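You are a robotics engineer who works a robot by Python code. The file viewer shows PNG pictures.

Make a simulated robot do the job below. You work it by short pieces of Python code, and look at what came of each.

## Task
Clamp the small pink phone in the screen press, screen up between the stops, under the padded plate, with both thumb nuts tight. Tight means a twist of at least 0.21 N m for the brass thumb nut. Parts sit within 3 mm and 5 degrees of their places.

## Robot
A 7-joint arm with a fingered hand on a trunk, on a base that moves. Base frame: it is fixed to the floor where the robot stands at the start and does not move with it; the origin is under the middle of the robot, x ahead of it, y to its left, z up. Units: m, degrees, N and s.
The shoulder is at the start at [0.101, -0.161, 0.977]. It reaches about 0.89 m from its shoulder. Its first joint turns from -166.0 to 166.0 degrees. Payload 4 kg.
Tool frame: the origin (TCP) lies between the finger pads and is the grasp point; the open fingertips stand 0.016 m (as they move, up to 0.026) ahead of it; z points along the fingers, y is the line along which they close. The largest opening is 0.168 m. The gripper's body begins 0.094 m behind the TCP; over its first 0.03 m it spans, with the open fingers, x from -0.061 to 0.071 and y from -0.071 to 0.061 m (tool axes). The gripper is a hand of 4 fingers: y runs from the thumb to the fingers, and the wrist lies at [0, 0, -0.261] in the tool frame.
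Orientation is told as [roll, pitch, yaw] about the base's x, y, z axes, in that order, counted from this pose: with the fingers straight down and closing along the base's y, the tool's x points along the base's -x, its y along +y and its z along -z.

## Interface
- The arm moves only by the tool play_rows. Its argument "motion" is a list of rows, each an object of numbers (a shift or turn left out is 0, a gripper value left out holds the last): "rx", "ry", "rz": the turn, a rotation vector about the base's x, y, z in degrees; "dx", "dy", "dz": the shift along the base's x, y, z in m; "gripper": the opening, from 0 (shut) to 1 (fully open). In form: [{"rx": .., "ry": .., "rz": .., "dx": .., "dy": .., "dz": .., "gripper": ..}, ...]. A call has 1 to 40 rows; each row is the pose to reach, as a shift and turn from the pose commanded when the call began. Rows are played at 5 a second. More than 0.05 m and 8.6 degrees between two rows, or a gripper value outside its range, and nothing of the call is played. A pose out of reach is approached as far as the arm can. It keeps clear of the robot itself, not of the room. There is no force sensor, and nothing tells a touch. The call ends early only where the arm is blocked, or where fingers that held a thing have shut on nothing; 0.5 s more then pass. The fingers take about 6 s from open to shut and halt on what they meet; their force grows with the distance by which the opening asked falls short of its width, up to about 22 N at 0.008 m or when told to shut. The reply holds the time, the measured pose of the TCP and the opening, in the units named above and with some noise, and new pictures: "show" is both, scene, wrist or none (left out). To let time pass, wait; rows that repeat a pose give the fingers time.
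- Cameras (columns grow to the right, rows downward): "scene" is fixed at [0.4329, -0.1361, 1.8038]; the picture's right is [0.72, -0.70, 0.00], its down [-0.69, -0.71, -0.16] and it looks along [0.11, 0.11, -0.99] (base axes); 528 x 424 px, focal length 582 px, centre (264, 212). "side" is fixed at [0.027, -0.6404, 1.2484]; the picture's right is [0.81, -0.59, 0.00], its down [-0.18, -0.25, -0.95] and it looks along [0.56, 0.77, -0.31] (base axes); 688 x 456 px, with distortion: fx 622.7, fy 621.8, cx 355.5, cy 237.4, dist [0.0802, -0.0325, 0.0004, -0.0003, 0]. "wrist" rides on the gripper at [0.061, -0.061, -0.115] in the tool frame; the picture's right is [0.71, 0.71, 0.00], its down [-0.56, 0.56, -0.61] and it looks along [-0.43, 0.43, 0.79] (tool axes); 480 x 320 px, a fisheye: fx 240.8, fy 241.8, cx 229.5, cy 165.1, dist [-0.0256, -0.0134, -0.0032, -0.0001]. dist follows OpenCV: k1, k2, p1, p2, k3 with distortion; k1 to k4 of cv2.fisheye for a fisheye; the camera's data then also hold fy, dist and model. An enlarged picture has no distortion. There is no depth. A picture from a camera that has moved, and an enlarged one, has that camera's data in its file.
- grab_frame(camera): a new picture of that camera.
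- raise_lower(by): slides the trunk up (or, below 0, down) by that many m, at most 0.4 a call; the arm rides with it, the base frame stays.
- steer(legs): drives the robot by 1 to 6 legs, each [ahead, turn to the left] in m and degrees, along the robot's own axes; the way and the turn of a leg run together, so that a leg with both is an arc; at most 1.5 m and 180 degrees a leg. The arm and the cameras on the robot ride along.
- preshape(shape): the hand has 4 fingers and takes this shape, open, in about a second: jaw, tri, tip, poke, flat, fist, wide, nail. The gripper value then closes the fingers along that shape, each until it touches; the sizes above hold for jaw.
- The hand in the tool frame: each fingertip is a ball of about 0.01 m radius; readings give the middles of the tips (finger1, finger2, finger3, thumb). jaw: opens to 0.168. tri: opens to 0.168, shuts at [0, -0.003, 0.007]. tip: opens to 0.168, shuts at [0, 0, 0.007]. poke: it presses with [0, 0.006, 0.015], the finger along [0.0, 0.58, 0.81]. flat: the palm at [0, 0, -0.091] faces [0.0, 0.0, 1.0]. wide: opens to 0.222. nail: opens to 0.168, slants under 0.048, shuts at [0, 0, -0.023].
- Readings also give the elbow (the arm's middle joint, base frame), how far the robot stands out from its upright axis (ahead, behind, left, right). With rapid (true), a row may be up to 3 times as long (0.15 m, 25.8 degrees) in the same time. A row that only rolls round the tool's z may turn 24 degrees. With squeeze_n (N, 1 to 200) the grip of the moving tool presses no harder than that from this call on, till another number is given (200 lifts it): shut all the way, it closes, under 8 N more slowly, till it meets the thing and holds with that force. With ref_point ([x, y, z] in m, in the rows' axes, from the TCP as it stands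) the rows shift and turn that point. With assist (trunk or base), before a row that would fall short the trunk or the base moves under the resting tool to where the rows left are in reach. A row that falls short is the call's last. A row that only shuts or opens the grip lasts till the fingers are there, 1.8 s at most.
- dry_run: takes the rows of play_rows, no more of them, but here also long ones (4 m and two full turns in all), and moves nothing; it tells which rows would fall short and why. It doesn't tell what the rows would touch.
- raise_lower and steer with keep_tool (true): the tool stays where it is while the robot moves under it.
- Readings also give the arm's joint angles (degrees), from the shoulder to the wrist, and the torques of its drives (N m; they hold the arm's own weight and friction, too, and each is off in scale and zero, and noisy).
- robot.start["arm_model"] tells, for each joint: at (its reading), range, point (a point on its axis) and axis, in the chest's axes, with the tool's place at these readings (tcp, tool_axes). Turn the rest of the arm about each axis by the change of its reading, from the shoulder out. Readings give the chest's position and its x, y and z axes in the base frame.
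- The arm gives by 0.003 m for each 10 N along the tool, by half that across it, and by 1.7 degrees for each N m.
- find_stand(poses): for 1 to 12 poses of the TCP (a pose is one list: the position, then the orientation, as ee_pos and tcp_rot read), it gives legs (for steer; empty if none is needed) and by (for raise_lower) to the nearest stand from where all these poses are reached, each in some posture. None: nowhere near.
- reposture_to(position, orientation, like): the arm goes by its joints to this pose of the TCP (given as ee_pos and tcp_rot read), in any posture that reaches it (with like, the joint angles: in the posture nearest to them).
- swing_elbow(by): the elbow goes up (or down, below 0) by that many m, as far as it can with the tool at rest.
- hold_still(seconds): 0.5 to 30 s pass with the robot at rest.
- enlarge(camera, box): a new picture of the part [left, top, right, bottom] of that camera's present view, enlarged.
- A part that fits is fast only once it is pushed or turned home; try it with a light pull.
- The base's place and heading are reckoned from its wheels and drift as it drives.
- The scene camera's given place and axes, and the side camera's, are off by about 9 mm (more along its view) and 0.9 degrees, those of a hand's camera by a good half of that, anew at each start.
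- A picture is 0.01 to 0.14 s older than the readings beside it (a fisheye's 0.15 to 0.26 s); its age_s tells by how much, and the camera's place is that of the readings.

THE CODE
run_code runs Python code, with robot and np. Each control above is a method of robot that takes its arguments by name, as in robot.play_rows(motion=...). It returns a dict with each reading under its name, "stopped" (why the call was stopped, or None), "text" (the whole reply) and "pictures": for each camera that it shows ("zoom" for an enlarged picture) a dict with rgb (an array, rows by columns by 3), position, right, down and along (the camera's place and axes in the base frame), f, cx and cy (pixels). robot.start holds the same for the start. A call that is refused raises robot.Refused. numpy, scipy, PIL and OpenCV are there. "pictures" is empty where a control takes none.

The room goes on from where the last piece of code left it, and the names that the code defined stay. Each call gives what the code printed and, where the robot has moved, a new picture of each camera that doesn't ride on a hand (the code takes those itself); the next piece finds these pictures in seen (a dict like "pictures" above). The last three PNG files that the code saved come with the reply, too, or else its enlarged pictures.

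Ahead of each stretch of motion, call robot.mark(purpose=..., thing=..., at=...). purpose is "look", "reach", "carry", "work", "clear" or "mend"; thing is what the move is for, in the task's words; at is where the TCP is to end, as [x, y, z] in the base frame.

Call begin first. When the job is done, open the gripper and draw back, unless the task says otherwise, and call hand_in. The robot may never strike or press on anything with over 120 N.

Request:
begin()

```text
The code runs in /workdir/runs/start0.
time_s: 0.0
ee_pos: [0.3475, -0.1833, 1.0954]
tcp_rot: [0.0, 0.0, -0.1]
width: 0.1679
shape: jaw
fingertips: [[0.093, -0.0001, 0.0072], [-0.0002, 0.0925, 0.0071], [-0.0933, 0.0001, 0.0069], [0.0004, -0.0929, 0.0066]]
joint angles: [75.6, -60.5, -14.3, 104.3, -34.2, 90.0, -71.0]
joint torques: [0.64, -0.1, -4.65, -5.76, 0.06, 0.1, 0.06]
elbow: [0.0706, -0.1547, 1.3217]
trunk travel left (down, up): [-0.541, 0.049]
robot x, y, heading: [-0.0017, 0.0036, -0.2]
stands out: [0.452, 0.257, 0.267, 0.289]
chest position: [0.0016, -0.0002, 1.0574]
chest axes: [[1.0, 0.0, 0.0], [0.0, 1.0, 0.0], [0.0, 0.0, 1.0]]
at 0 s; pictures: scene, side
```

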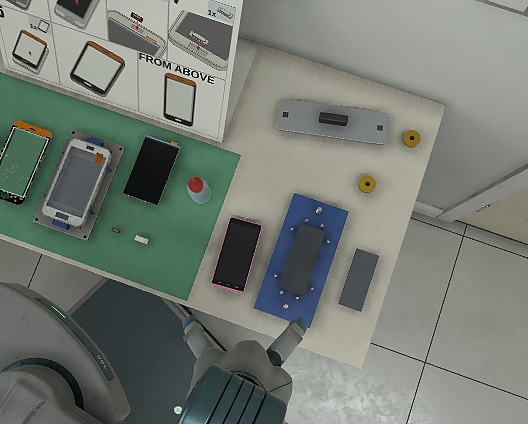

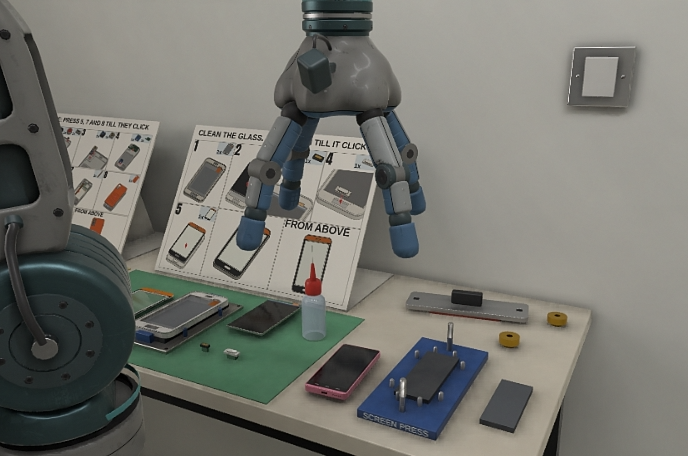

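```python
import json
from PIL import Image
print({k:v for k,v in robot.start.items() if k not in('pictures',)})
def save(p,name):
    Image.fromarray(np.array(p['rgb']).astype(np.uint8)).save(name)
Z={}
def zoom(cam,box,name):
    r=robot.enlarge(camera=cam,box=box)
    p=r['pictures']['zoom']; Z[name]=p; save(p,name+'.png'); print(name,p['rgb'].shape,{k:v for k,v in p.items() if k!='rgb'})
    return p
zoom('scene',[195,175,395,335],'s_press')
zoom('scene',[265,75,445,215],'s_plate')
zoom('side',[290,280,580,456],'d_all')
```

```text
{'stopped': None, 'text': 'time_s: 0.0\nee_pos: [0.3475, -0.1833, 1.0954]\ntcp_rot: [0.0, 0.0, -0.1]\nwidth: 0.1679\nshape: jaw\nfingertips: [[0.093, -0.0001, 0.0072], [-0.0002, 0.0925, 0.0071], [-0.0933, 0.0001, 0.0069], [0.0004, -0.0929, 0.0066]]\njoint angles: [75.6, -60.5, -14.3, 104.3, -34.2, 90.0, -71.0]\njoint torques: [0.64, -0.1, -4.65, -5.76, 0.06, 0.1, 0.06]\nelbow: [0.0706, -0.1547, 1.3217]\ntrunk travel left (down, up): [-0.541, 0.049]\nrobot x, y, heading: [-0.0017, 0.0036, -0.2]\nstands out: [0.452, 0.257, 0.267, 0.289]\nchest position: [0.0016, -0.0002, 1.0574]\nchest axes: [[1.0, 0.0, 0.0], [0.0, 1.0, 0.0], [0.0, 0.0, 1.0]]', 'time_s': 0.0, 'ee_pos': [0.3475, -0.1833, 1.0954], 'tcp_rot': [0.0, 0.0, -0.1], 'width': 0.1679, 'shape': 'jaw', 'fingertips': [[0.093, -0.0001, 0.0072], [-0.0002, 0.0925, 0.0071], [-0.0933, 0.0001, 0.0069], [0.0004, -0.0929, 0.0066]], 'joint angles': [75.6, -60.5, -14.3, 104.3, -34.2, 90.0, -71.0], 'joint torques': [0.64, -0.1, -4.65, -5.76, 0.06, 0.1, 0.06], 'elbow': [0.0706, -0.1547, 1.3217], 'trunk travel left (down, up)': [-0.541, 0.049], 'robot x, y, heading': [-0.0017, 0.0036, -0.2], 'stands out': [0.452, 0.257, 0.267, 0.289], 'chest position': [0.0016, -0.0002, 1.0574], 'chest axes': [[1.0,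 0.0, 0.0], [0.0, 1.0, 0.0], [0.0, 0.0, 1.0]], 'arm_model': {'at': [75.64, -60.49, -14.3, 104.29, -34.18, 90.01, -70.98], 'range': [[-164.0, 164.0], [-135.0, 135.0], [-84.0, 118.0], [2.0, 147.0], [-84.0, 84.0], [-115.0, 115.0], [-172.0, 172.0]], 'point': [[0.06, 0.0, -0.1597], [0.1012, -0.1608, -0.0797], [0.1012, -0.1608, 0.0001], [0.0723, -0.1529, 0.2631], [0.2765, -0.2082, 0.2991], [0.3473, -0.1838, 0.2991], [0.3473, -0.1838, 0.2291]], 'axis': [[0.0, 0.0, -1.0], [0.0, 0.0, -1.0], [0.2614, 0.9652, 0.0], [0.2614, 0.9652, 0.0], [0.0002, -0.0001, -1.0], [-0.326, 0.9454, -0.0001], [0.0, -0.0001, -1.0]], 'slides': [False, False, False, False, False, False, False], 'tcp': [0.3473, -0.1838, 0.0383], 'tool_axes': [[-1.0, -0.0001, 0.0], [-0.0001, 1.0, -0.0001], [0.0, -0.0001, -1.0]]}}
s_press (424, 528, 3) {'position': array([ 0.4329, -0.1361,  1.8038]), 'right': array([ 0.718 , -0.6961,  0.    ]), 'down': array([-0.6873, -0.7089, -0.158 ]), 'along': array([ 0.11  ,  0.1135, -0.9874]), 'f': 1537.7, 'cx': 182.2, 'cy': 98.5, 'age_s': 0.049}
s_plate (424, 528, 3) {'position': array([ 0.4329, -0.1361,  1.8038]), 'right': array([ 0.718 , -0.6961,  0.    ]), 'down': array([-0.6873, -0.7089, -0.158 ]), 'along': array([ 0.11  ,  0.1135, -0.9874]), 'f': 1708.6, 'cx': -2.9, 'cy': 408.5, 'age_s': 0.049}
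d_all (452, 688, 3) {'position': array([ 0.027 , -0.6404,  1.2484]), 'right': array([ 0.8067, -0.591 ,  0.    ]), 'down': array([-0.1813, -0.2474, -0.9518]), 'along': array([ 0.5625,  0.7678, -0.3067]), 'f': 1488.8, 'cx': 156.3, 'cy': -83.4, 'age_s': 0.039}
at 0 s; pictures: s_press.png, s_plate.png, d_all.png
```

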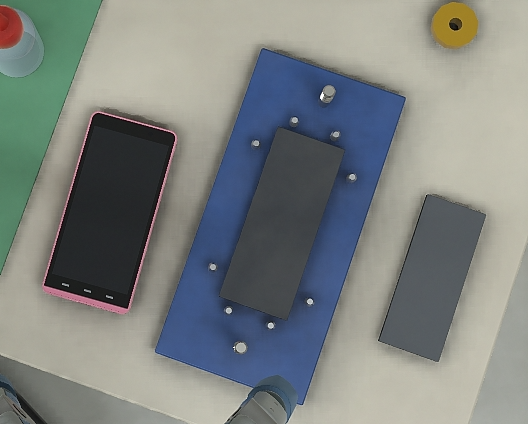

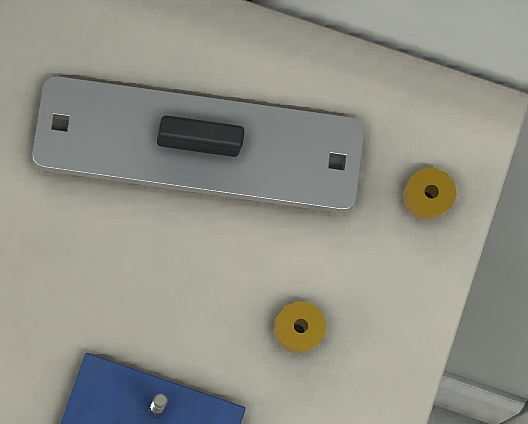

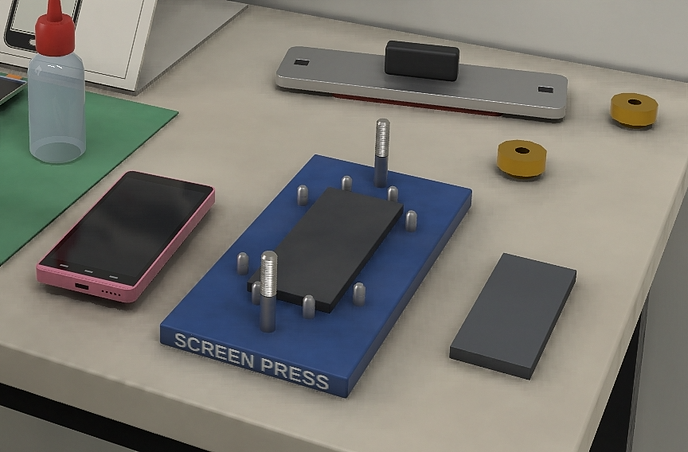

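```python
zoom('side',[350,310,500,445],'d_press')
zoom('side',[395,275,580,360],'d_plate')
zoom('side',[295,330,400,410],'d_phone')
```

```text
d_press (452, 688, 3) {'position': array([ 0.027 , -0.6404,  1.2484]), 'right': array([ 0.8067, -0.591 ,  0.    ]), 'down': array([-0.1813, -0.2474, -0.9518]), 'along': array([ 0.5625,  0.7678, -0.3067]), 'f': 2105.1, 'cx': 110.2, 'cy': -244.5, 'age_s': 0.039}
d_plate (452, 688, 3) {'position': array([ 0.027 , -0.6404,  1.2484]), 'right': array([ 0.8067, -0.591 ,  0.    ]), 'down': array([-0.1813, -0.2474, -0.9518]), 'along': array([ 0.5625,  0.7678, -0.3067]), 'f': 2341.0, 'cx': -148.0, 'cy': -74.0, 'age_s': 0.039}
d_phone (452, 688, 3) {'position': array([ 0.027 , -0.6404,  1.2484]), 'right': array([ 0.8067, -0.591 ,  0.    ]), 'down': array([-0.1813, -0.2474, -0.9518]), 'along': array([ 0.5625,  0.7678, -0.3067]), 'f': 3549.6, 'cx': 389.3, 'cy': -527.2, 'age_s': 0.039}
at 0 s; pictures: d_press.png, d_plate.png, d_phone.png
```

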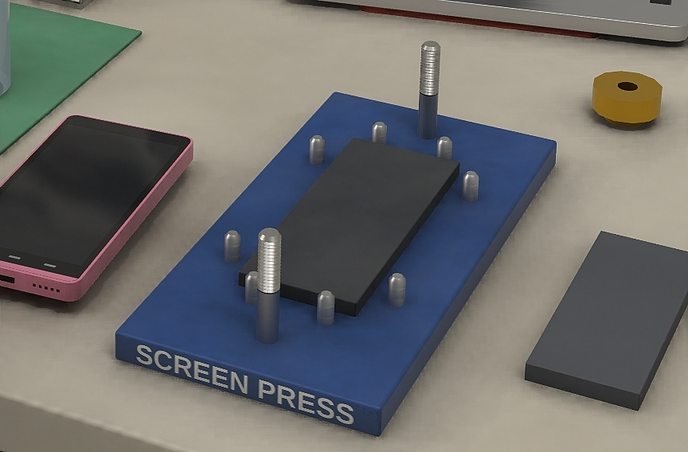

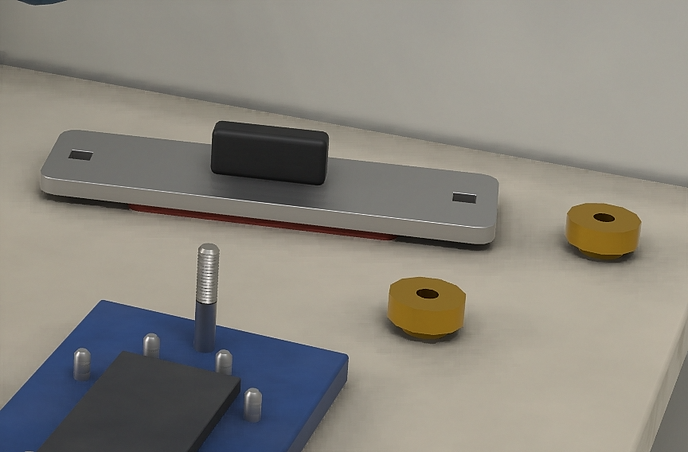

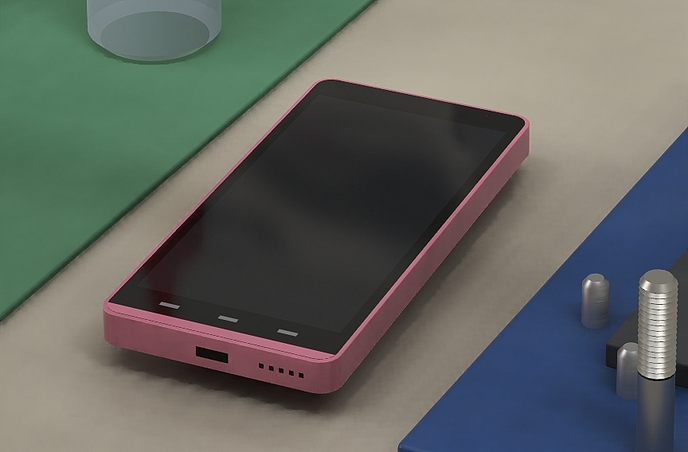

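```python
zoom('scene',[250,185,360,273],'s_p1')
zoom('scene',[240,250,350,338],'s_p2')
zoom('scene',[185,210,295,298],'s_phone')
```

```text
s_p1 (424, 528, 3) {'position': array([ 0.4329, -0.1361,  1.8038]), 'right': array([ 0.718 , -0.6961,  0.    ]), 'down': array([-0.6873, -0.7089, -0.158 ]), 'along': array([ 0.11  ,  0.1135, -0.9874]), 'f': 2795.8, 'cx': 67.2, 'cy': 130.4, 'age_s': 0.049}
s_p2 (424, 528, 3) {'position': array([ 0.4329, -0.1361,  1.8038]), 'right': array([ 0.718 , -0.6961,  0.    ]), 'down': array([-0.6873, -0.7089, -0.158 ]), 'along': array([ 0.11  ,  0.1135, -0.9874]), 'f': 2795.8, 'cx': 115.2, 'cy': -181.6, 'age_s': 0.049}
s_phone (424, 528, 3) {'position': array([ 0.4329, -0.1361,  1.8038]), 'right': array([ 0.718 , -0.6961,  0.    ]), 'down': array([-0.6873, -0.7089, -0.158 ]), 'along': array([ 0.11  ,  0.1135, -0.9874]), 'f': 2795.8, 'cx': 379.2, 'cy': 10.4, 'age_s': 0.049}
at 0 s; pictures: s_p1.png, s_p2.png, s_phone.png
```

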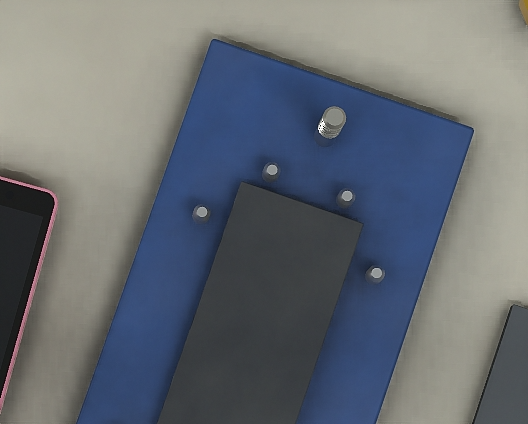

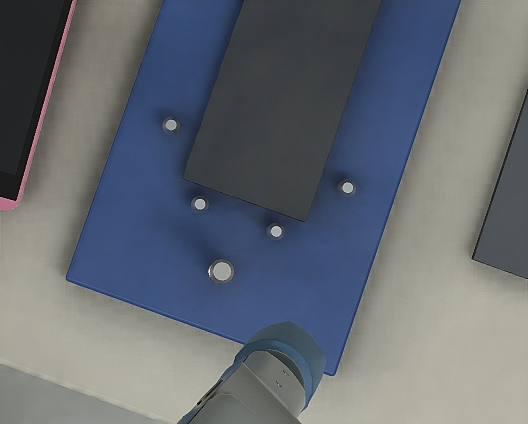

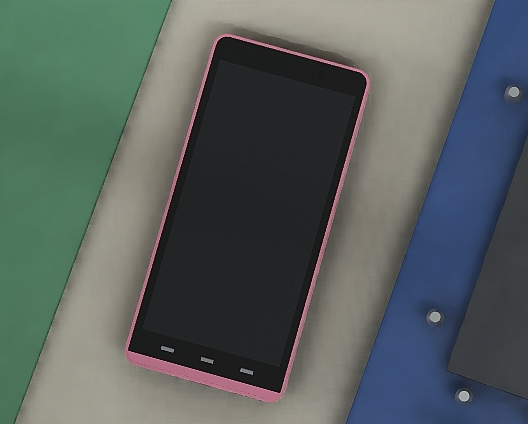

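```python
r=robot.grab_frame(camera='wrist'); pw=r['pictures']['wrist']; print({k:v for k,v in pw.items() if k!='rgb'}); save(pw,'w0.png')
print({k:v for k,v in r.items() if k not in('pictures',)})
def ray(p,u,v):
    d=np.array(p['right'])*(u-p['cx'])/p['f']+np.array(p['down'])*(v-p['cy'])/p.get('fy',p['f'])+np.array(p['along'])
    return np.array(p['position'],float),d/np.linalg.norm(d)
def tri(*rs):
    A=np.zeros((3,3));b=np.zeros(3)
    for o,d in rs:
        M=np.eye(3)-np.outer(d,d);A+=M;b+=M@o
    x=np.linalg.solve(A,b)
    return x,[np.linalg.norm(np.cross(x-o,d)) for o,d in rs]
def onz(p,u,v,z):
    o,d=ray(p,u,v); return o+d*(z-o[2])/d[2]
np.set_printoptions(precision=4,suppress=True)
pairs={'studFar':(('s_p1',334,117),('d_press',430,43)),
'studNear':(('s_p2',222,271),('d_press',269.5,231)),
'baseFL':(('s_p1',213,39),('d_press',335,92)),
'baseFR':(('s_p1',474,128),('d_press',557,141)),
'baseNL':(('s_p2',66,277),('d_press',116,331)),
'pin1':(('s_p1',202,212),('d_press',317,137)),
'pin4':(('s_p1',376.5,272.5),('d_press',471,173)),
'pin5':(('s_p2',171,125),('d_press',232,232)),
'pin8':(('s_p2',347.5,187.5),('d_press',397.5,275)),
'nutA':(('s_plate',301,326),('d_plate',427.5,293.5)),
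'nutB':(('s_plate',431.5,191.5),('d_plate',604,217.5)),
'holeL':(('s_plate',60.5,122.5),('d_plate',81,155)),
'holeR':(('s_plate',338,161.5),('d_plate',464,197.5)),
}
for k,(a,b) in pairs.items():
    print(k,*tri(ray(Z[a[0]],*a[1:]),ray(Z[b[0]],*b[1:])))
zoom('side',[220,130,440,275],'d_hand')
zoom('scene',[160,295,320,424],'s_hand')
```

```text
{'position': array([ 0.2851, -0.2457,  1.2093]), 'right': array([-7.072e-01,  7.070e-01,  4.000e-04]), 'down': array([0.5572, 0.5569, 0.6158]), 'along': array([ 0.4351,  0.4357, -0.7879]), 'f': 240.8, 'cx': 229.5, 'cy': 165.1, 'fy': 241.8, 'dist': array([-0.0256, -0.0134, -0.0032, -0.0001]), 'model': 'fisheye', 'age_s': 0.165}
{'stopped': None, 'text': 'taken', 'taken': ''}
studFar [ 0.6017 -0.0855  0.8708] [np.float64(0.004211356669078329), np.float64(0.004211356669078275)]
studNear [ 0.4535 -0.1589  0.8698] [np.float64(0.004556515903335973), np.float64(0.00455651590333614)]
baseFL [ 0.5983 -0.0335  0.828 ] [np.float64(0.004384417892981146), np.float64(0.00438441789298143)]
baseFR [ 0.6426 -0.1207  0.8281] [np.float64(0.003869525717165924), np.float64(0.0038695257171660136)]
baseNL [ 0.4141 -0.124   0.8267] [np.float64(0.005002669809376732), np.float64(0.00500266980937681)]
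pin1 [ 0.5505 -0.0755  0.8394] [np.float64(0.004585942023506486), np.float64(0.004585942023506454)]
pin4 [ 0.5796 -0.1328  0.8393] [np.float64(0.004139031384168439), np.float64(0.004139031384168345)]
pin5 [ 0.4762 -0.1121  0.8391] [np.float64(0.0047802688713877465), np.float64(0.004780268871387865)]
pin8 [ 0.5052 -0.1695  0.839 ] [np.float64(0.0042759996777898225), np.float64(0.004275999677789761)]
nutA [ 0.6988 -0.1097  0.8322] [np.float64(0.0037612057190677347), np.float64(0.003761205719067564)]
nutB [ 0.8118 -0.107   0.8327] [np.float64(0.003365925163592377), np.float64(0.003365925163592571)]
holeL [0.6847 0.076  0.8293] [np.float64(0.004523297090286003), np.float64(0.004523297090286023)]
holeR [ 0.7861 -0.0555  0.8298] [np.float64(0.003939048675263915), np.float64(0.003939048675263941)]
d_hand (452, 688, 3) {'position': array([ 0.027 , -0.6404,  1.2484]), 'right': array([ 0.8067, -0.591 ,  0.    ]), 'down': array([-0.1813, -0.2474, -0.9518]), 'along': array([ 0.5625,  0.7678, -0.3067]), 'f': 1943.5, 'cx': 422.8, 'cy': 334.8, 'age_s': 0.039}
s_hand (424, 528, 3) {'position': array([ 0.4329, -0.1361,  1.8038]), 'right': array([ 0.718 , -0.6961,  0.    ]), 'down': array([-0.6873, -0.7089, -0.158 ]), 'along': array([ 0.11  ,  0.1135, -0.9874]), 'f': 1914.5, 'cx': 342.9, 'cy': -272.8, 'age_s': 0.049}
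at 0 s; pictures: w0.png, d_hand.png, s_hand.png
```

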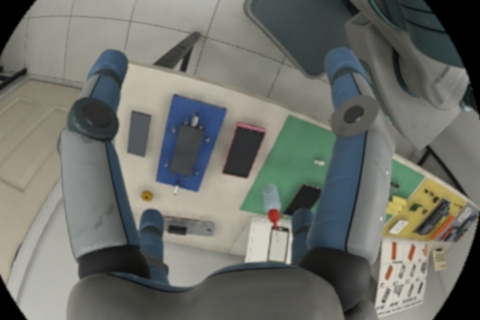

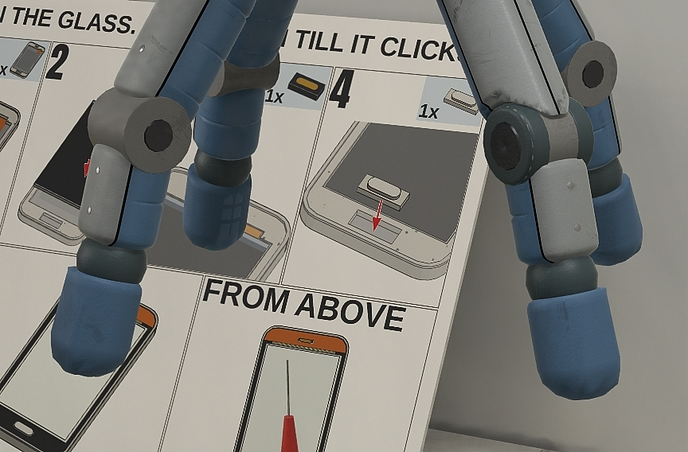

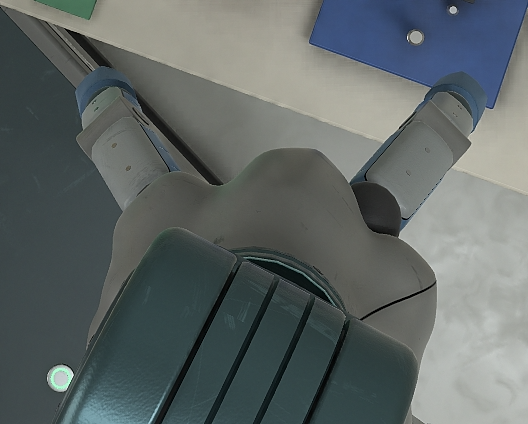

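```python
zoom('wrist',[130,90,280,200],'w0_press')
zoom('wrist',[125,170,235,245],'w0_plate')
zoom('wrist',[150,90,240,150],'w0_p2')
```

```text
w0_press (480, 480, 3) {'position': array([ 0.2851, -0.2457,  1.2093]), 'right': array([-0.7072,  0.707 ,  0.0004]), 'down': array([0.5572, 0.5569, 0.6158]), 'along': array([ 0.4351,  0.4357, -0.7879]), 'f': 705.9, 'cx': 323.7, 'cy': 306.8, 'age_s': 0.165}
w0_plate (480, 480, 3) {'position': array([ 0.2851, -0.2457,  1.2093]), 'right': array([-0.7072,  0.707 ,  0.0004]), 'down': array([0.5572, 0.5569, 0.6158]), 'along': array([ 0.4351,  0.4357, -0.7879]), 'f': 937.8, 'cx': 457.6, 'cy': 55.9, 'age_s': 0.165}
w0_p2 (480, 480, 3) {'position': array([ 0.2851, -0.2457,  1.2093]), 'right': array([-0.7072,  0.707 ,  0.0004]), 'down': array([0.5572, 0.5569, 0.6158]), 'along': array([ 0.4351,  0.4357, -0.7879]), 'f': 1192.9, 'cx': 425.9, 'cy': 477.8, 'age_s': 0.165}
at 0 s; pictures: w0_press.png, w0_plate.png, w0_p2.png
```

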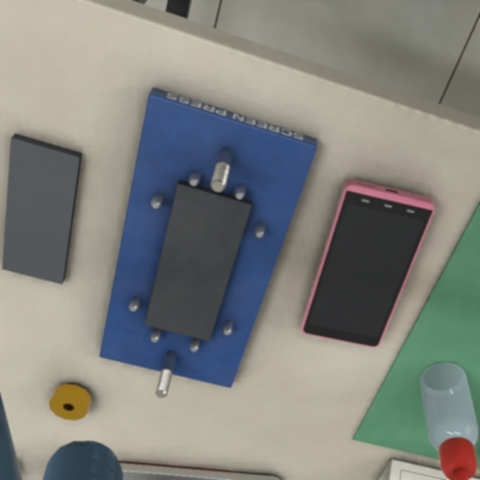

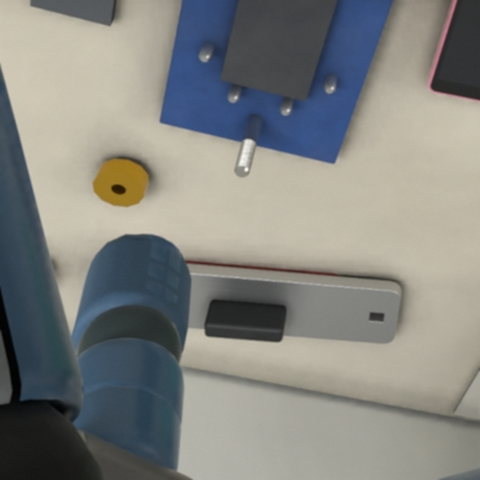

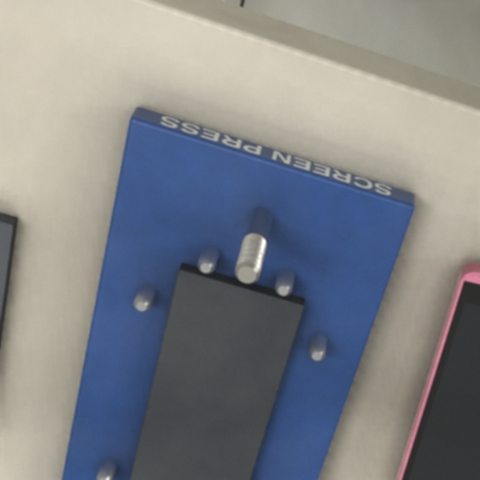

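```python
from scipy.spatial.transform import Rotation as Rot
from scipy.optimize import least_squares
R0=np.diag([-1.,1,-1])
def toolR(rpy): return Rot.from_euler('xyz',rpy,degrees=True).as_matrix()@R0
for k,(u,v) in dict(a=(0,240),b=(360,367),c=(445,104),d=(256,44)).items(): print(k,onz(robot.start['pictures']['scene'],u,v,0.815))
ph=onz(Z['s_phone'],248,218,0.827); print('phone',ph)
poses=[[ph[0],ph[1],0.835,0,0,30],[0.528,-0.122,0.85,0,0,26],[0.735,0.01,0.845,0,0,-52],[0.735,0.01,0.92,0,0,-52],[0.699,-0.11,0.835,0,0,0],[0.812,-0.107,0.835,0,0,0],[0.812,-0.107,0.90,0,0,0],[0.6017,-0.0855,0.88,0,0,0],[0.4535,-0.159,0.88,0,0,0]]
print(robot.find_stand(poses=poses)['text'])
e=np.array(robot.start['ee_pos'])
for p in poses:
    d=np.array(p[:3])-e
    print(p, robot.dry_run(motion=[dict(dx=d[0],dy=d[1],dz=d[2],rz=p[5])])['text'])
```

```text
a [0.186  0.2564 0.815 ]
b [ 0.4766 -0.3185  0.815 ]
c [ 0.9082 -0.1065  0.815 ]
d [0.7461 0.2077 0.815 ]
phone [ 0.4576 -0.0447  0.827 ]
legs: [[0.0, 14.0], [0.3092, 0.0], [0.0, 16.0]]
by: -0.2
[np.float64(0.4576062438376488), np.float64(-0.04466305769784358), 0.835, 0, 0, 30] every row is in reach
fingertips at the last pose, as now bent (base frame): [[0.377, -0.092, 0.828], [0.411, 0.035, 0.828], [0.538, 0.001, 0.828], [0.504, -0.126, 0.828]]
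[0.528, -0.122, 0.85, 0, 0, 26] every row is in reach
fingertips at the last pose, as now bent (base frame): [[0.444, -0.163, 0.843], [0.487, -0.039, 0.843], [0.611, -0.082, 0.843], [0.569, -0.206, 0.843]]
[0.735, 0.01, 0.845, 0, 0, -52] every row is in reach
fingertips at the last pose, as now bent (base frame): [[0.677, 0.083, 0.838], [0.808, 0.067, 0.838], [0.792, -0.064, 0.838], [0.661, -0.048, 0.838]]
[0.735, 0.01, 0.92, 0, 0, -52] every row is in reach
fingertips at the last pose, as now bent (base frame): [[0.677, 0.083, 0.913], [0.808, 0.067, 0.913], [0.792, -0.064, 0.913], [0.661, -0.048, 0.913]]
[0.699, -0.11, 0.835, 0, 0, 0] every row is in reach
fingertips at the last pose, as now bent (base frame): [[0.606, -0.111, 0.828], [0.699, -0.018, 0.828], [0.792, -0.111, 0.828], [0.699, -0.204, 0.828]]
[0.812, -0.107, 0.835, 0, 0, 0] would fall short: row 1 (row 1: the arm can't take that pose from this posture; short by 0.053 m and 0.0 degrees; no clear posture reaches the last pose from here; it does with the base 0.1 m ahead and 0.0 to the left; it does with the tool turned by [0.0, -15.0, 0.0] degrees about the base axes; with assist the robot looks for a place from which the rows are in reach)
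fingertips at the last pose, as now bent (base frame): [[0.719, -0.108, 0.828], [0.812, -0.015, 0.828], [0.905, -0.108, 0.828], [0.812, -0.201, 0.828]]
[0.812, -0.107, 0.9, 0, 0, 0] would fall short: row 1 (row 1: the arm can't take that pose from this posture; short by 0.062 m and 0.0 degrees; no clear posture reaches the last pose from here; it does with the base 0.1 m ahead and 0.0 to the left; it does with the tool turned by [0.0, -15.0, 0.0] degrees about the base axes; with assist the robot looks for a place from which the rows are in reach)
fingertips at the last pose, as now bent (base frame): [[0.719, -0.108, 0.893], [0.812, -0.015, 0.893], [0.905, -0.108, 0.893], [0.812, -0.201, 0.893]]
[0.6017, -0.0855, 0.88, 0, 0, 0] every row is in reach
fingertips at the last pose, as now bent (base frame): [[0.508, -0.086, 0.873], [0.601, 0.007, 0.873], [0.694, -0.086, 0.873], [0.601, -0.179, 0.873]]
[0.4535, -0.159, 0.88, 0, 0, 0] every row is in reach
fingertips at the last pose, as now bent (base frame): [[0.36, -0.16, 0.873], [0.453, -0.067, 0.873], [0.546, -0.16, 0.873], [0.453, -0.253, 0.873]]
at 0 s; pictures: scene, side
```

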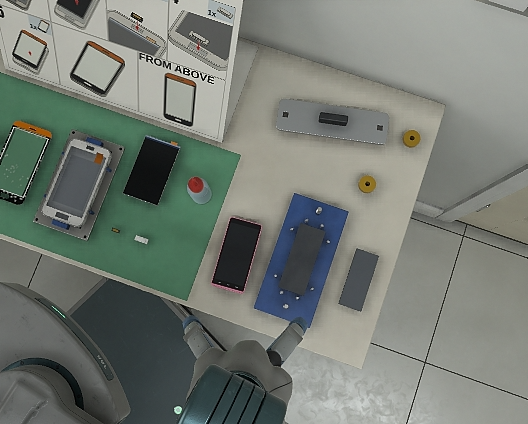

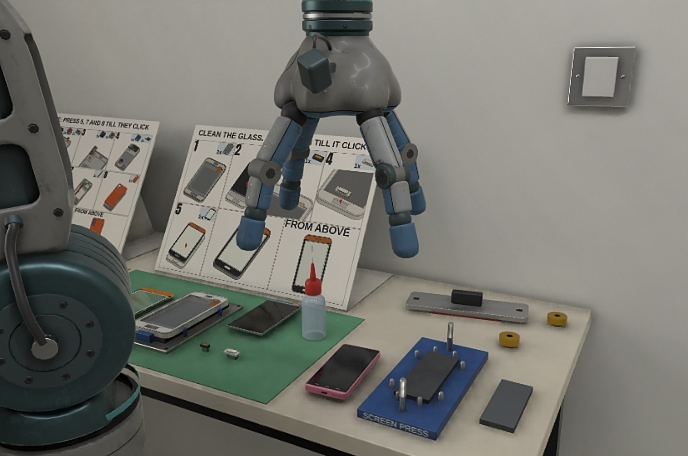

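```python
zoom('wrist',[230,0,480,200],'w0_body')
zoom('scene',[0,220,260,424],'s_body')
zoom('side',[0,200,330,456],'d_body')
```

```text
w0_body (480, 480, 3) {'position': array([ 0.2851, -0.2457,  1.2093]), 'right': array([-0.7072,  0.707 ,  0.0004]), 'down': array([0.5572, 0.5569, 0.6158]), 'along': array([ 0.4351,  0.4357, -0.7879]), 'f': 197.9, 'cx': 55.5, 'cy': 424.2, 'age_s': 0.165}
s_body (424, 528, 3) {'position': array([ 0.4329, -0.1361,  1.8038]), 'right': array([ 0.718 , -0.6961,  0.    ]), 'down': array([-0.6873, -0.7089, -0.158 ]), 'along': array([ 0.11  ,  0.1135, -0.9874]), 'f': 1182.9, 'cx': 536.1, 'cy': -6.5, 'age_s': 0.049}
d_body (452, 688, 3) {'position': array([ 0.027 , -0.6404,  1.2484]), 'right': array([ 0.8067, -0.591 ,  0.    ]), 'down': array([-0.1813, -0.2474, -0.9518]), 'along': array([ 0.5625,  0.7678, -0.3067]), 'f': 1107.9, 'cx': 637.8, 'cy': 66.5, 'age_s': 0.039}
at 0 s; pictures: w0_body.png, s_body.png, d_body.png
```

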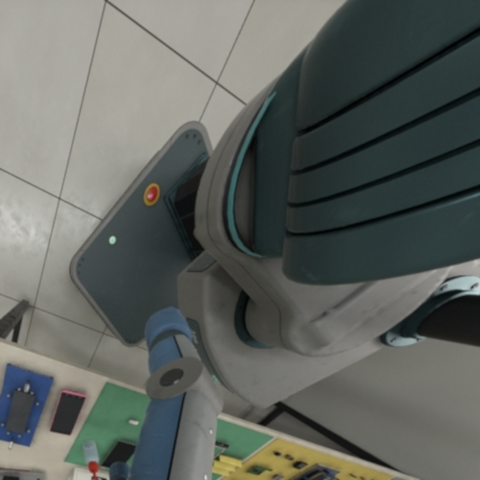

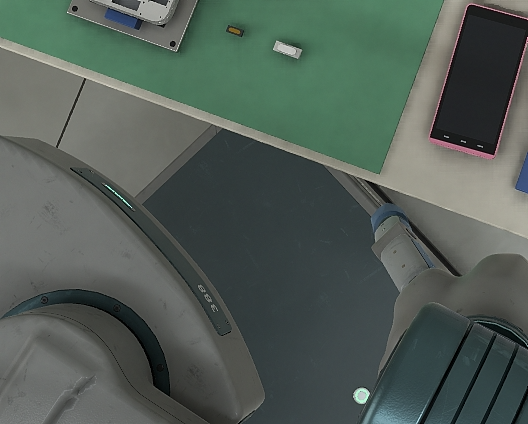

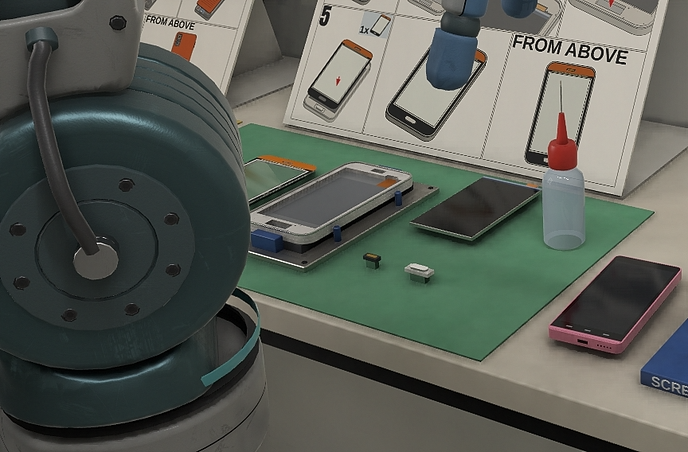

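```python
p=Z['s_body']
for z in (0.80,0.85,0.9): print(z,onz(p,52,400,z))
n=np.array([0.892,0.451])
for uv in [(0,137),(25,138),(65,152),(105,176),(145,207),(190,260),(230,320),(265,400),(250,420)]:
    x=onz(p,*uv,0.83); print(uv,x,x[:2]@n)
for uv in [(0,52),(200,125),(528,240)]:
    x=onz(p,*uv,0.815); print('edge',uv,x,x[:2]@n)
print('leg',onz(Z['w0_body'],25,305,0))
for uv in [(195,121),(70,270),(130,345)]: print('base',onz(Z['w0_body'],*uv,0.25))
zoom('side',[340,360,455,436],'d_p2')
zoom('side',[395,310,510,386],'d_p1')
zoom('side',[480,290,590,363],'d_nuts')
```

```text
0.8 [0.0282 0.013  0.8   ]
0.85 [0.0483 0.0056 0.85  ]
0.9 [ 0.0685 -0.0018  0.9   ]
(0, 137) [0.1438 0.1957 0.83  ] 0.2165772834035261
(25, 138) [0.158  0.1809 0.83  ] 0.22250405168378604
(65, 152) [0.1741 0.1494 0.83  ] 0.22269495908527542
(105, 176) [0.1849 0.112  0.83  ] 0.21543005721834654
(145, 207) [0.1919 0.0707 0.83  ] 0.2030272488886217
(190, 260) [0.1902 0.0138 0.83  ] 0.1759099431918848
(230, 320) [ 0.1821 -0.0436  0.83  ] 0.14280744167291487
(265, 400) [ 0.1611 -0.1086  0.83  ] 0.09473238721396135
(250, 420) [ 0.1425 -0.1116  0.83  ] 0.07675461191521206
edge (0, 52) [0.1851 0.2553 0.815 ] 0.2802530405494143
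edge (200, 125) [0.2652 0.0926 0.815 ] 0.2783639486393468
edge (528, 240) [ 0.3959 -0.1646  0.815 ] 0.2789204102204425
leg [ 0.5026 -0.2548  0.    ]
base [-0.2231 -0.2009  0.25  ]
base [ 0.2466 -0.2052  0.25  ]
base [0.2349 0.1986 0.25  ]
d_p2 (452, 688, 3) {'position': array([ 0.027 , -0.6404,  1.2484]), 'right': array([ 0.8067, -0.591 ,  0.    ]), 'down': array([-0.1813, -0.2474, -0.9518]), 'along': array([ 0.5625,  0.7678, -0.3067]), 'f': 3743.2, 'cx': 92.7, 'cy': -734.1, 'age_s': 0.039}
d_p1 (452, 688, 3) {'position': array([ 0.027 , -0.6404,  1.2484]), 'right': array([ 0.8067, -0.591 ,  0.    ]), 'down': array([-0.1813, -0.2474, -0.9518]), 'along': array([ 0.5625,  0.7678, -0.3067]), 'f': 3716.8, 'cx': -232.0, 'cy': -431.6, 'age_s': 0.039}
d_nuts (452, 688, 3) {'position': array([ 0.027 , -0.6404,  1.2484]), 'right': array([ 0.8067, -0.591 ,  0.    ]), 'down': array([-0.1813, -0.2474, -0.9518]), 'along': array([ 0.5625,  0.7678, -0.3067]), 'f': 3860.6, 'cx': -759.1, 'cy': -322.8, 'age_s': 0.039}
at 0 s; pictures: d_p2.png, d_p1.png, d_nuts.png
```

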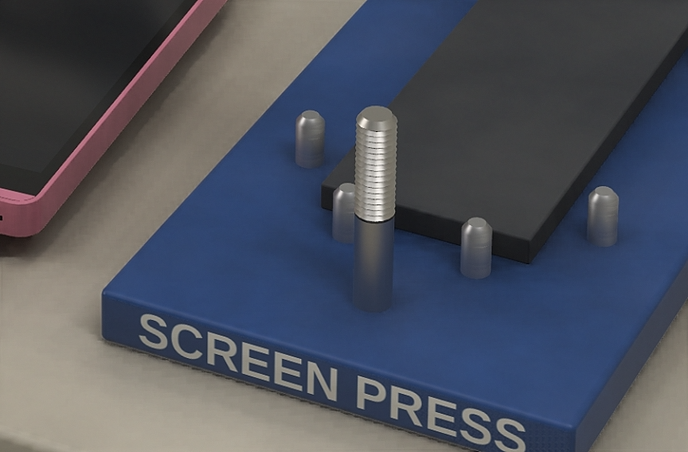

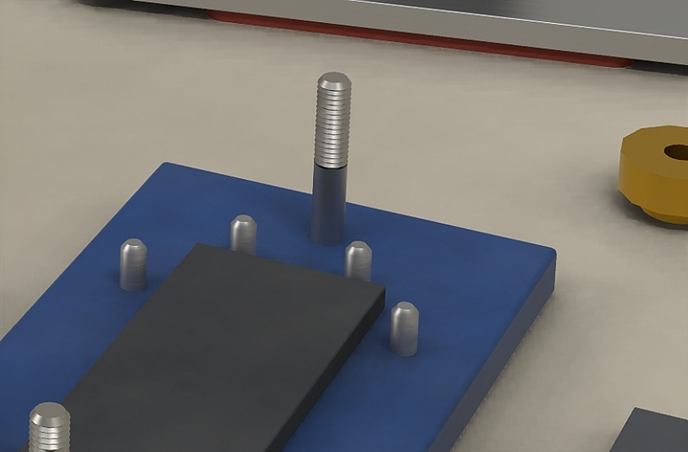

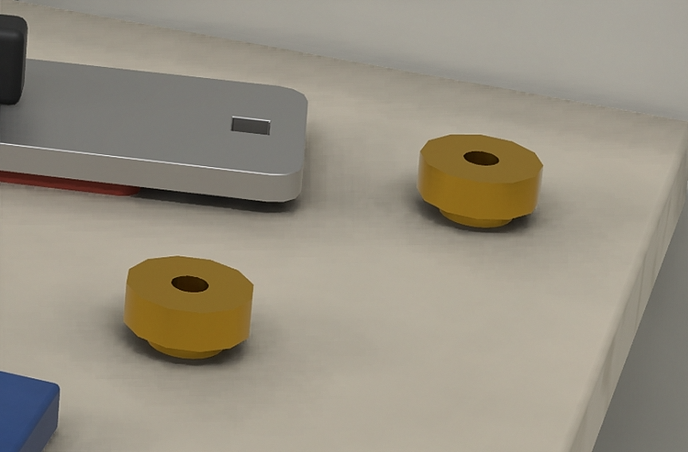

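```python
import cv2
# generic bundle adjustment
def camR(p): return np.array([p['right'],p['down'],p['along']],float).T
def orth(M):
    U,_,Vt=np.linalg.svd(M); return U@Vt
CAL={'s':np.zeros(6),'d':np.zeros(6),'w':np.zeros(6)}
def campose(name,cal=None):
    cal=cal or CAL; p=Z[name]; R=orth(camR(p)); c=cal[name[0]]
    return np.array(p['position'])+R@c[:3], R@Rot.from_rotvec(c[3:]).as_matrix()
def proj(name,X,cal=None):
    o,R=campose(name,cal); p=Z[name]; q=(np.atleast_2d(X)-o)@R
    return np.squeeze(np.c_[p['cx']+p['f']*q[:,0]/q[:,2],p['cy']+p['f']*q[:,1]/q[:,2]])
def cray(name,u,v):
    o,R=campose(name); p=Z[name]; d=R@np.array([(u-p['cx'])/p['f'],(v-p['cy'])/p['f'],1]); return o,d/np.linalg.norm(d)
def cz(name,u,v,z):
    o,d=cray(name,u,v); return o+d*(z-o[2])/d[2]
PAR=dict(px=0.528,py=-0.122,pz=0.828,pa=np.radians(26),bl=0.102,bw=0.049,sl=0.0827,sh=0.042,ph=0.012,a1=0.0415,b1=0.032,a2=0.062,b2=0.014,dl=0.055,dw=0.022,dh=0.005,bh=0.012)
def presspt(k,P):
    L={'baseFL':(P['bl'],P['bw'],0),'baseFR':(P['bl'],-P['bw'],0),'baseNL':(-P['bl'],P['bw'],0),'baseNR':(-P['bl'],-P['bw'],0),'baseNLb':(-P['bl'],P['bw'],-P['bh']),
    'studFar':(P['sl'],0,P['sh']),'studNear':(-P['sl'],0,P['sh']),
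    'p1':(P['a1'],P['b1'],P['ph']),'p4':(P['a1'],-P['b1'],P['ph']),'p5':(-P['a1'],P['b1'],P['ph']),'p8':(-P['a1'],-P['b1'],P['ph']),
    'p2':(P['a2'],P['b2'],P['ph']),'p3':(P['a2'],-P['b2'],P['ph']),'p6':(-P['a2'],P['b2'],P['ph']),'p7':(-P['a2'],-P['b2'],P['ph']),
    'bedFL':(P['dl'],P['dw'],P['dh']),'bedFR':(P['dl'],-P['dw'],P['dh']),'bedNL':(-P['dl'],P['dw'],P['dh']),'bedNR':(-P['dl'],-P['dw'],P['dh'])}
    if k not in L: return None
    a,b,h=L[k]; c,s=np.cos(P['pa']),np.sin(P['pa'])
    return np.array([P['px']+c*a-s*b,P['py']+s*a+c*b,P['pz']+h])
OBS=[]
def add(name,sig,**kw):
    for k,uv in kw.items(): OBS.append((name,k,np.array(uv,float),sig))
add('s_p1',1,baseFL=(213,39),baseFR=(474,128),studFar=(334.5,117.5),p1=(202,212),p2=(272,170),p3=(347,196),p4=(376.5,272.5),bedFL=(241,182),bedFR=(363,223))
add('s_p2',1,p5=(171,125),p6=(200,204),p7=(276,231),p8=(347.5,187.5),studNear=(222,271),baseNL=(66,277),bedNL=(184,178),bedNR=(305,220))
add('d_p1',1.3,baseFL=(164,162),baseFR=(556,250),studFar=(334.5,76),p1=(133.5,242),p2=(243.5,218),p3=(358.5,244),p4=(405,305),bedFL=(198,243),bedFR=(385,286),studNear=(49.5,408))
add('d_p2',1.3,p5=(310,114),p6=(347,186),p7=(476.5,221),p8=(603.5,189.5),studNear=(376.5,112),baseNL=(103,291),baseNR=(577,428),bedNL=(321,183),bedNR=(530,240),baseNLb=(103,338))
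add('w0_press',1.2,baseFL=(232,387),baseFR=(100,356),studFar=(161,393),studNear=(218,185),nutA=(68.5,407))
add('w0_plate',1.5,baseFR=(160,122),baseFL=(335,163),studFar=(242,171),nutA=(118.5,189),holeL=(377,317))
add('w0_p2',2,baseNR=(132,118),baseNL=(414,206),studNear=(247.5,273))
add('s_plate',1,nutA=(301,326),nutB=(431.5,191.5),holeL=(60.5,122.5),holeR=(338,161.5))
add('d_plate',1,nutA=(427.5,293.5),nutB=(604,217.5),holeL=(81,155),holeR=(464,197.5))
add('d_nuts',1.3,nutA=(190,284),nutB=(481,158),holeR=(251,126))
FIX={}
def tips(r):
    return np.array(r['ee_pos'])+np.array(r['fingertips'])@toolR(r['tcp_rot']).T
t=tips(robot.start)
for i in range(4): FIX['t0_%d'%i]=t[i]
add('d_hand',3,t0_0=(91,338),t0_1=(217,221),t0_2=(612,236),t0_3=(579,362))
FREE={'nutA':[0.6988,-0.1097,0.8322],'nutB':[0.8118,-0.107,0.8327],'holeL':[0.6847,0.076,0.8293],'holeR':[0.7861,-0.0555,0.8298]}
SAMEZ=[('nutA','nutB'),('holeL','holeR')]
def BA(verbose=True):
    pk=list(PAR);fk=list(FREE)
    def un(x):
        cal={'s':x[:6],'d':x[6:12],'w':x[12:18]};P=dict(zip(pk,x[18:18+len(pk)]));F=dict(zip(fk,x[18+len(pk):].reshape(-1,3)));return cal,P,F
    def res(x,show=False):
        cal,P,F=un(x);r=[]
        for name,k,uv,sig in OBS:
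            X=F[k] if k in F else FIX[k] if k in FIX else presspt(k,P)
            e=proj(name,X,cal)-uv; r+=list(e/sig)
            if show and np.abs(e/sig).max()>1.5: print(name,k,e)
        for c,s in (('s',1),('d',1),('w',0.55)):
            r+=list(cal[c][:3]/(np.array([0.005,0.005,0.009])*s))+list(cal[c][3:]/(np.radians(0.55)*s))
        for a,b in SAMEZ: r.append((F[a][2]-F[b][2])/0.0002)
        return np.array(r)
    x0=np.r_[CAL['s'],CAL['d'],CAL['w'],[PAR[k] for k in pk],np.ravel([FREE[k] for k in fk])]
    s=least_squares(res,x0,x_scale=0.001,loss='soft_l1')
    cal,P,F=un(s.x);CAL.update(cal);PAR.update(P);FREE.update(F)
    if verbose:
        res(s.x,True); sd=np.sqrt(np.diag(np.linalg.inv(s.jac.T@s.jac)))
        print('cost',s.cost,len(s.fun)); 
        for c in CAL: print(c,CAL[c][:3],np.degrees(CAL[c][3:]))
        print({k:round(float(v),4) for k,v in PAR.items()},np.degrees(PAR['pa']),'sd',sd[18:22]); print(FREE)
BA()
```

```text
d_p2 baseNR [-3.8251 -0.7211]
cost 13.680679826470255 150
s [ 0.0013  0.0002 -0.0064] [-0.2508 -0.5344  0.0362]
d [ 0.0031 -0.0019  0.006 ] [ 0.1421 -0.0651  0.1413]
w [ 0.0012  0.0004 -0.0076] [ 0.2133 -0.0187  0.0555]
{'px': 0.5217, 'py': -0.124, 'pz': 0.836, 'pa': 0.4608, 'bl': 0.1022, 'bw': 0.0486, 'sl': 0.0823, 'sh': 0.042, 'ph': 0.0116, 'a1': 0.0412, 'b1': 0.0319, 'a2': 0.0632, 'b2': 0.0137, 'dl': 0.0566, 'dw': 0.0223, 'dh': 0.0063, 'bh': 0.0107} 26.40005954911428 sd [0.0035 0.0037 0.0032 0.0036]
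{'nutA': array([ 0.6911, -0.1108,  0.8397]), 'nutB': array([ 0.8032, -0.1079,  0.8397]), 'holeL': array([0.6779, 0.0742, 0.8368]), 'holeR': array([ 0.7779, -0.0567,  0.8368])}
at 0 s; pictures: none, as the robot has not moved
```

```python
from scipy.ndimage import map_coordinates
add('s_phone',1,b1=(167,349),b2=(207,360),b3=(246.5,371))
add('d_phone',1.2,b1=(169,305),b2=(228,319),b3=(288,333.5))
add('w0_press',1,b1=(365,201),b2=(388,206),b3=(410,211))
for k in('b1','b2','b3'): FREE[k]=[0.41,-0.07,0.838]
SAMEZ+= [('b1','b2'),('b2','b3')]
BA()
def edge(name,a,b,w=6,chan=None,sign=0,n=30):
    im=Z[name]['rgb'].astype(float); g=im.mean(2) if chan is None else im@np.array(chan,float)
    a=np.array(a,float);b=np.array(b,float);t=(b-a)/np.linalg.norm(b-a);nn=np.array([-t[1],t[0]]);pts=[]
    ss=np.arange(-w,w+.01,0.25)
    for f in np.linspace(0,1,n):
        c=a+(b-a)*f
        pr=np.mean([map_coordinates(g,[c[1]+k*t[1]+ss*nn[1],c[0]+k*t[0]+ss*nn[0]],order=1) for k in(-1,0,1)],0)
        d=np.convolve(np.gradient(pr),np.ones(5)/5,'same'); d=np.abs(d) if sign==0 else d*sign
        pts.append(c+nn*ss[np.argmax(d)])
    pts=np.array(pts); s=(pts-a)@t; o=(pts-a)@nn
    k=least_squares(lambda q:q[0]+q[1]*s-o,[np.median(o),0],loss='cauchy',f_scale=0.4).x
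    L=np.linalg.norm(b-a); return a+nn*k[0], b+nn*(k[0]+k[1]*L)
zt=FREE['b2'][2]
def line3(name,a,b,z,**k):
    e=edge(name,a,b,**k); A,B=cz(name,*e[0],z),cz(name,*e[1],z); return A,B
pink=[1,-1,0]
Ls=[line3('s_phone',(208,65),(131,335),zt,chan=pink,sign=-1),line3('s_phone',(366,97),(291,375),zt,chan=pink,sign=1),line3('s_phone',(235,36),(355,68),zt,chan=pink,sign=1),line3('s_phone',(140,366),(268,401),zt,chan=pink,sign=-1)]
for A,B in Ls: print(A,B,np.degrees(np.arctan2(*(A-B)[1::-1])))
a=np.mean([np.arctan2(*(A-B)[1::-1]) for A,B in Ls[:2]]); u=np.array([np.cos(a),np.sin(a),0]); v=np.array([-np.sin(a),np.cos(a),0])
print(np.degrees(a),[(A+B)@v/2 for A,B in Ls[:2]],[(A+B)@u/2 for A,B in Ls[2:]], FREE['b2']@u,FREE['b2']@v)
for uv in [(215,335),(430,98),(205,190),(445,230)]:
    x=cz('d_phone',*uv,zt); print(uv,x@u,x@v)
print('bottle tip',tri(cray('d_body',561,82),(campose('s_p1')[0],ray(robot.start['pictures']['scene'],193,180)[1])))
print('handle', [cz('s_plate',*uv,0.855) for uv in [(160,115),(245,125),(241,153),(157,143)]])
print(proj('d_phone',[FREE['b2']-0.008*u+[0,0,-h] for h in (0,0.005,0.01,0.012)]))
```

```text
s_p2 bedNL [-1.5503 -0.7213]
d_p2 baseNR [-3.8477 -0.6303]
w0_press b1 [45.3846  8.7304]
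w0_press b3 [-44.3177 -11.3658]
cost 120.98851763062072 170
s [ 0.001   0.0006 -0.0059] [-0.2222 -0.5118  0.0506]
d [ 0.0031 -0.0021  0.0059] [ 0.1267 -0.0626  0.1527]
w [ 0.0014  0.0006 -0.0079] [ 0.252  -0.0196  0.0402]
{'px': 0.5218, 'py': -0.1238, 'pz': 0.8358, 'pa': 0.4605, 'bl': 0.1022, 'bw': 0.0486, 'sl': 0.0823, 'sh': 0.0421, 'ph': 0.0116, 'a1': 0.0412, 'b1': 0.0319, 'a2': 0.0632, 'b2': 0.0137, 'dl': 0.0566, 'dw': 0.0223, 'dh': 0.0063, 'bh': 0.0106} 26.385703960779434 sd [0.0036 0.0037 0.0031 0.0036]
{'nutA': array([ 0.6913, -0.1107,  0.8395]), 'nutB': array([ 0.8034, -0.1078,  0.8395]), 'holeL': array([0.6781, 0.0743, 0.8365]), 'holeR': array([ 0.778 , -0.0566,  0.8365]), 'b1': array([ 0.397 , -0.0571,  0.8393]), 'b2': array([ 0.4043, -0.0692,  0.8393]), 'b3': array([ 0.4115, -0.0814,  0.8393])}
[0.4749 0.0054 0.8393] [ 0.3908 -0.044   0.8393] 30.406816711540884
[ 0.5071 -0.0419  0.8393] [ 0.421  -0.0924  0.8393] 30.42091286304167
[0.4894 0.0059 0.8393] [ 0.5115 -0.0317  0.8393] 120.48387254783246
[ 0.3862 -0.0547  0.8393] [ 0.4094 -0.0942  0.8393] 120.44687211771435
30.413864787291278 [np.float64(-0.23575731458734372), np.float64(-0.2928212438521984)] [np.float64(0.4250529141116831), np.float64(0.3053442283681429)] 0.31363454828609505 -0.26434692343869615
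(215, 335) 0.3066481714125667 -0.2646109079774613
(430, 98) 0.4243367665588131 -0.26543365924413476
(205, 190) 0.3622116618871348 -0.23487100539254818
(445, 230) 0.3671574572063963 -0.29309898824539626
bottle tip (array([0.4801, 0.0689, 0.9689]), [np.float64(0.00514252614803988), np.float64(0.005142526148039857)])
handle [array([0.7179, 0.0331, 0.855 ]), array([ 0.7489, -0.0055,  0.855 ]), array([ 0.7352, -0.0157,  0.855 ]), array([0.7047, 0.0224, 0.855 ])]
[[211.8227 337.0663]
 [212.2434 357.4545]
 [212.6623 377.7616]
 [212.8295 385.8618]]
at 0 s; pictures: none, as the robot has not moved
```

```python
OBS[:]=[o for o in OBS if not(o[0]=='w0_press' and o[1] in('b1','b3'))]
add('w0_press',1,b3=(365,201),b1=(410,211))
BA()
p=zoom('side',[298,370,368,410],'d_ph2')
im=np.clip((p['rgb']/255.)**0.6*255,0,255).astype(np.uint8); Image.fromarray(im).save('d_ph2.png')
zoom('side',[330,335,400,381],'d_ph3')
zoom('wrist',[215,115,275,185],'w0_ph')
```

```text
s_p2 bedNL [-1.5377 -0.6669]
d_p2 baseNR [-3.7888 -0.5972]
cost 15.734437781921226 170
s [ 0.0011  0.0006 -0.0059] [-0.2118 -0.5171  0.0635]
d [ 0.003  -0.0019  0.0059] [ 0.1402 -0.0561  0.1677]
w [ 0.0019  0.0006 -0.0082] [ 0.2621 -0.0645 -0.0235]
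{'px': 0.5218, 'py': -0.1238, 'pz': 0.8358, 'pa': 0.4604, 'bl': 0.1022, 'bw': 0.0486, 'sl': 0.0823, 'sh': 0.0421, 'ph': 0.0116, 'a1': 0.0412, 'b1': 0.0319, 'a2': 0.0632, 'b2': 0.0137, 'dl': 0.0566, 'dw': 0.0223, 'dh': 0.0063, 'bh': 0.0106} 26.380038397594856 sd [0.0036 0.0037 0.0031 0.0036]
{'nutA': array([ 0.6914, -0.1107,  0.8394]), 'nutB': array([ 0.8034, -0.1078,  0.8394]), 'holeL': array([0.6782, 0.0743, 0.8366]), 'holeR': array([ 0.7781, -0.0566,  0.8365]), 'b1': array([ 0.3971, -0.0568,  0.8394]), 'b2': array([ 0.4043, -0.0691,  0.8393]), 'b3': array([ 0.4116, -0.0815,  0.8393])}
d_ph2 (452, 688, 3) {'position': array([ 0.027 , -0.6404,  1.2484]), 'right': array([ 0.8067, -0.591 ,  0.    ]), 'down': array([-0.1813, -0.2474, -0.9518]), 'along': array([ 0.5625,  0.7678, -0.3067]), 'f': 6145.1, 'cx': 565.0, 'cy': -1274.0, 'age_s': 0.039}
d_ph3 (452, 688, 3) {'position': array([ 0.027 , -0.6404,  1.2484]), 'right': array([ 0.8067, -0.591 ,  0.    ]), 'down': array([-0.1813, -0.2474, -0.9518]), 'along': array([ 0.5625,  0.7678, -0.3067]), 'f': 6130.5, 'cx': 250.7, 'cy': -958.8, 'age_s': 0.039}
w0_ph (480, 480, 3) {'position': array([ 0.2851, -0.2457,  1.2093]), 'right': array([-0.7072,  0.707 ,  0.0004]), 'down': array([0.5572, 0.5569, 0.6158]), 'along': array([ 0.4351,  0.4357, -0.7879]), 'f': 1617.0, 'cx': 132.1, 'cy': 344.8, 'age_s': 0.165}
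at 0 s; pictures: d_ph2.png, d_ph3.png, w0_ph.png
```

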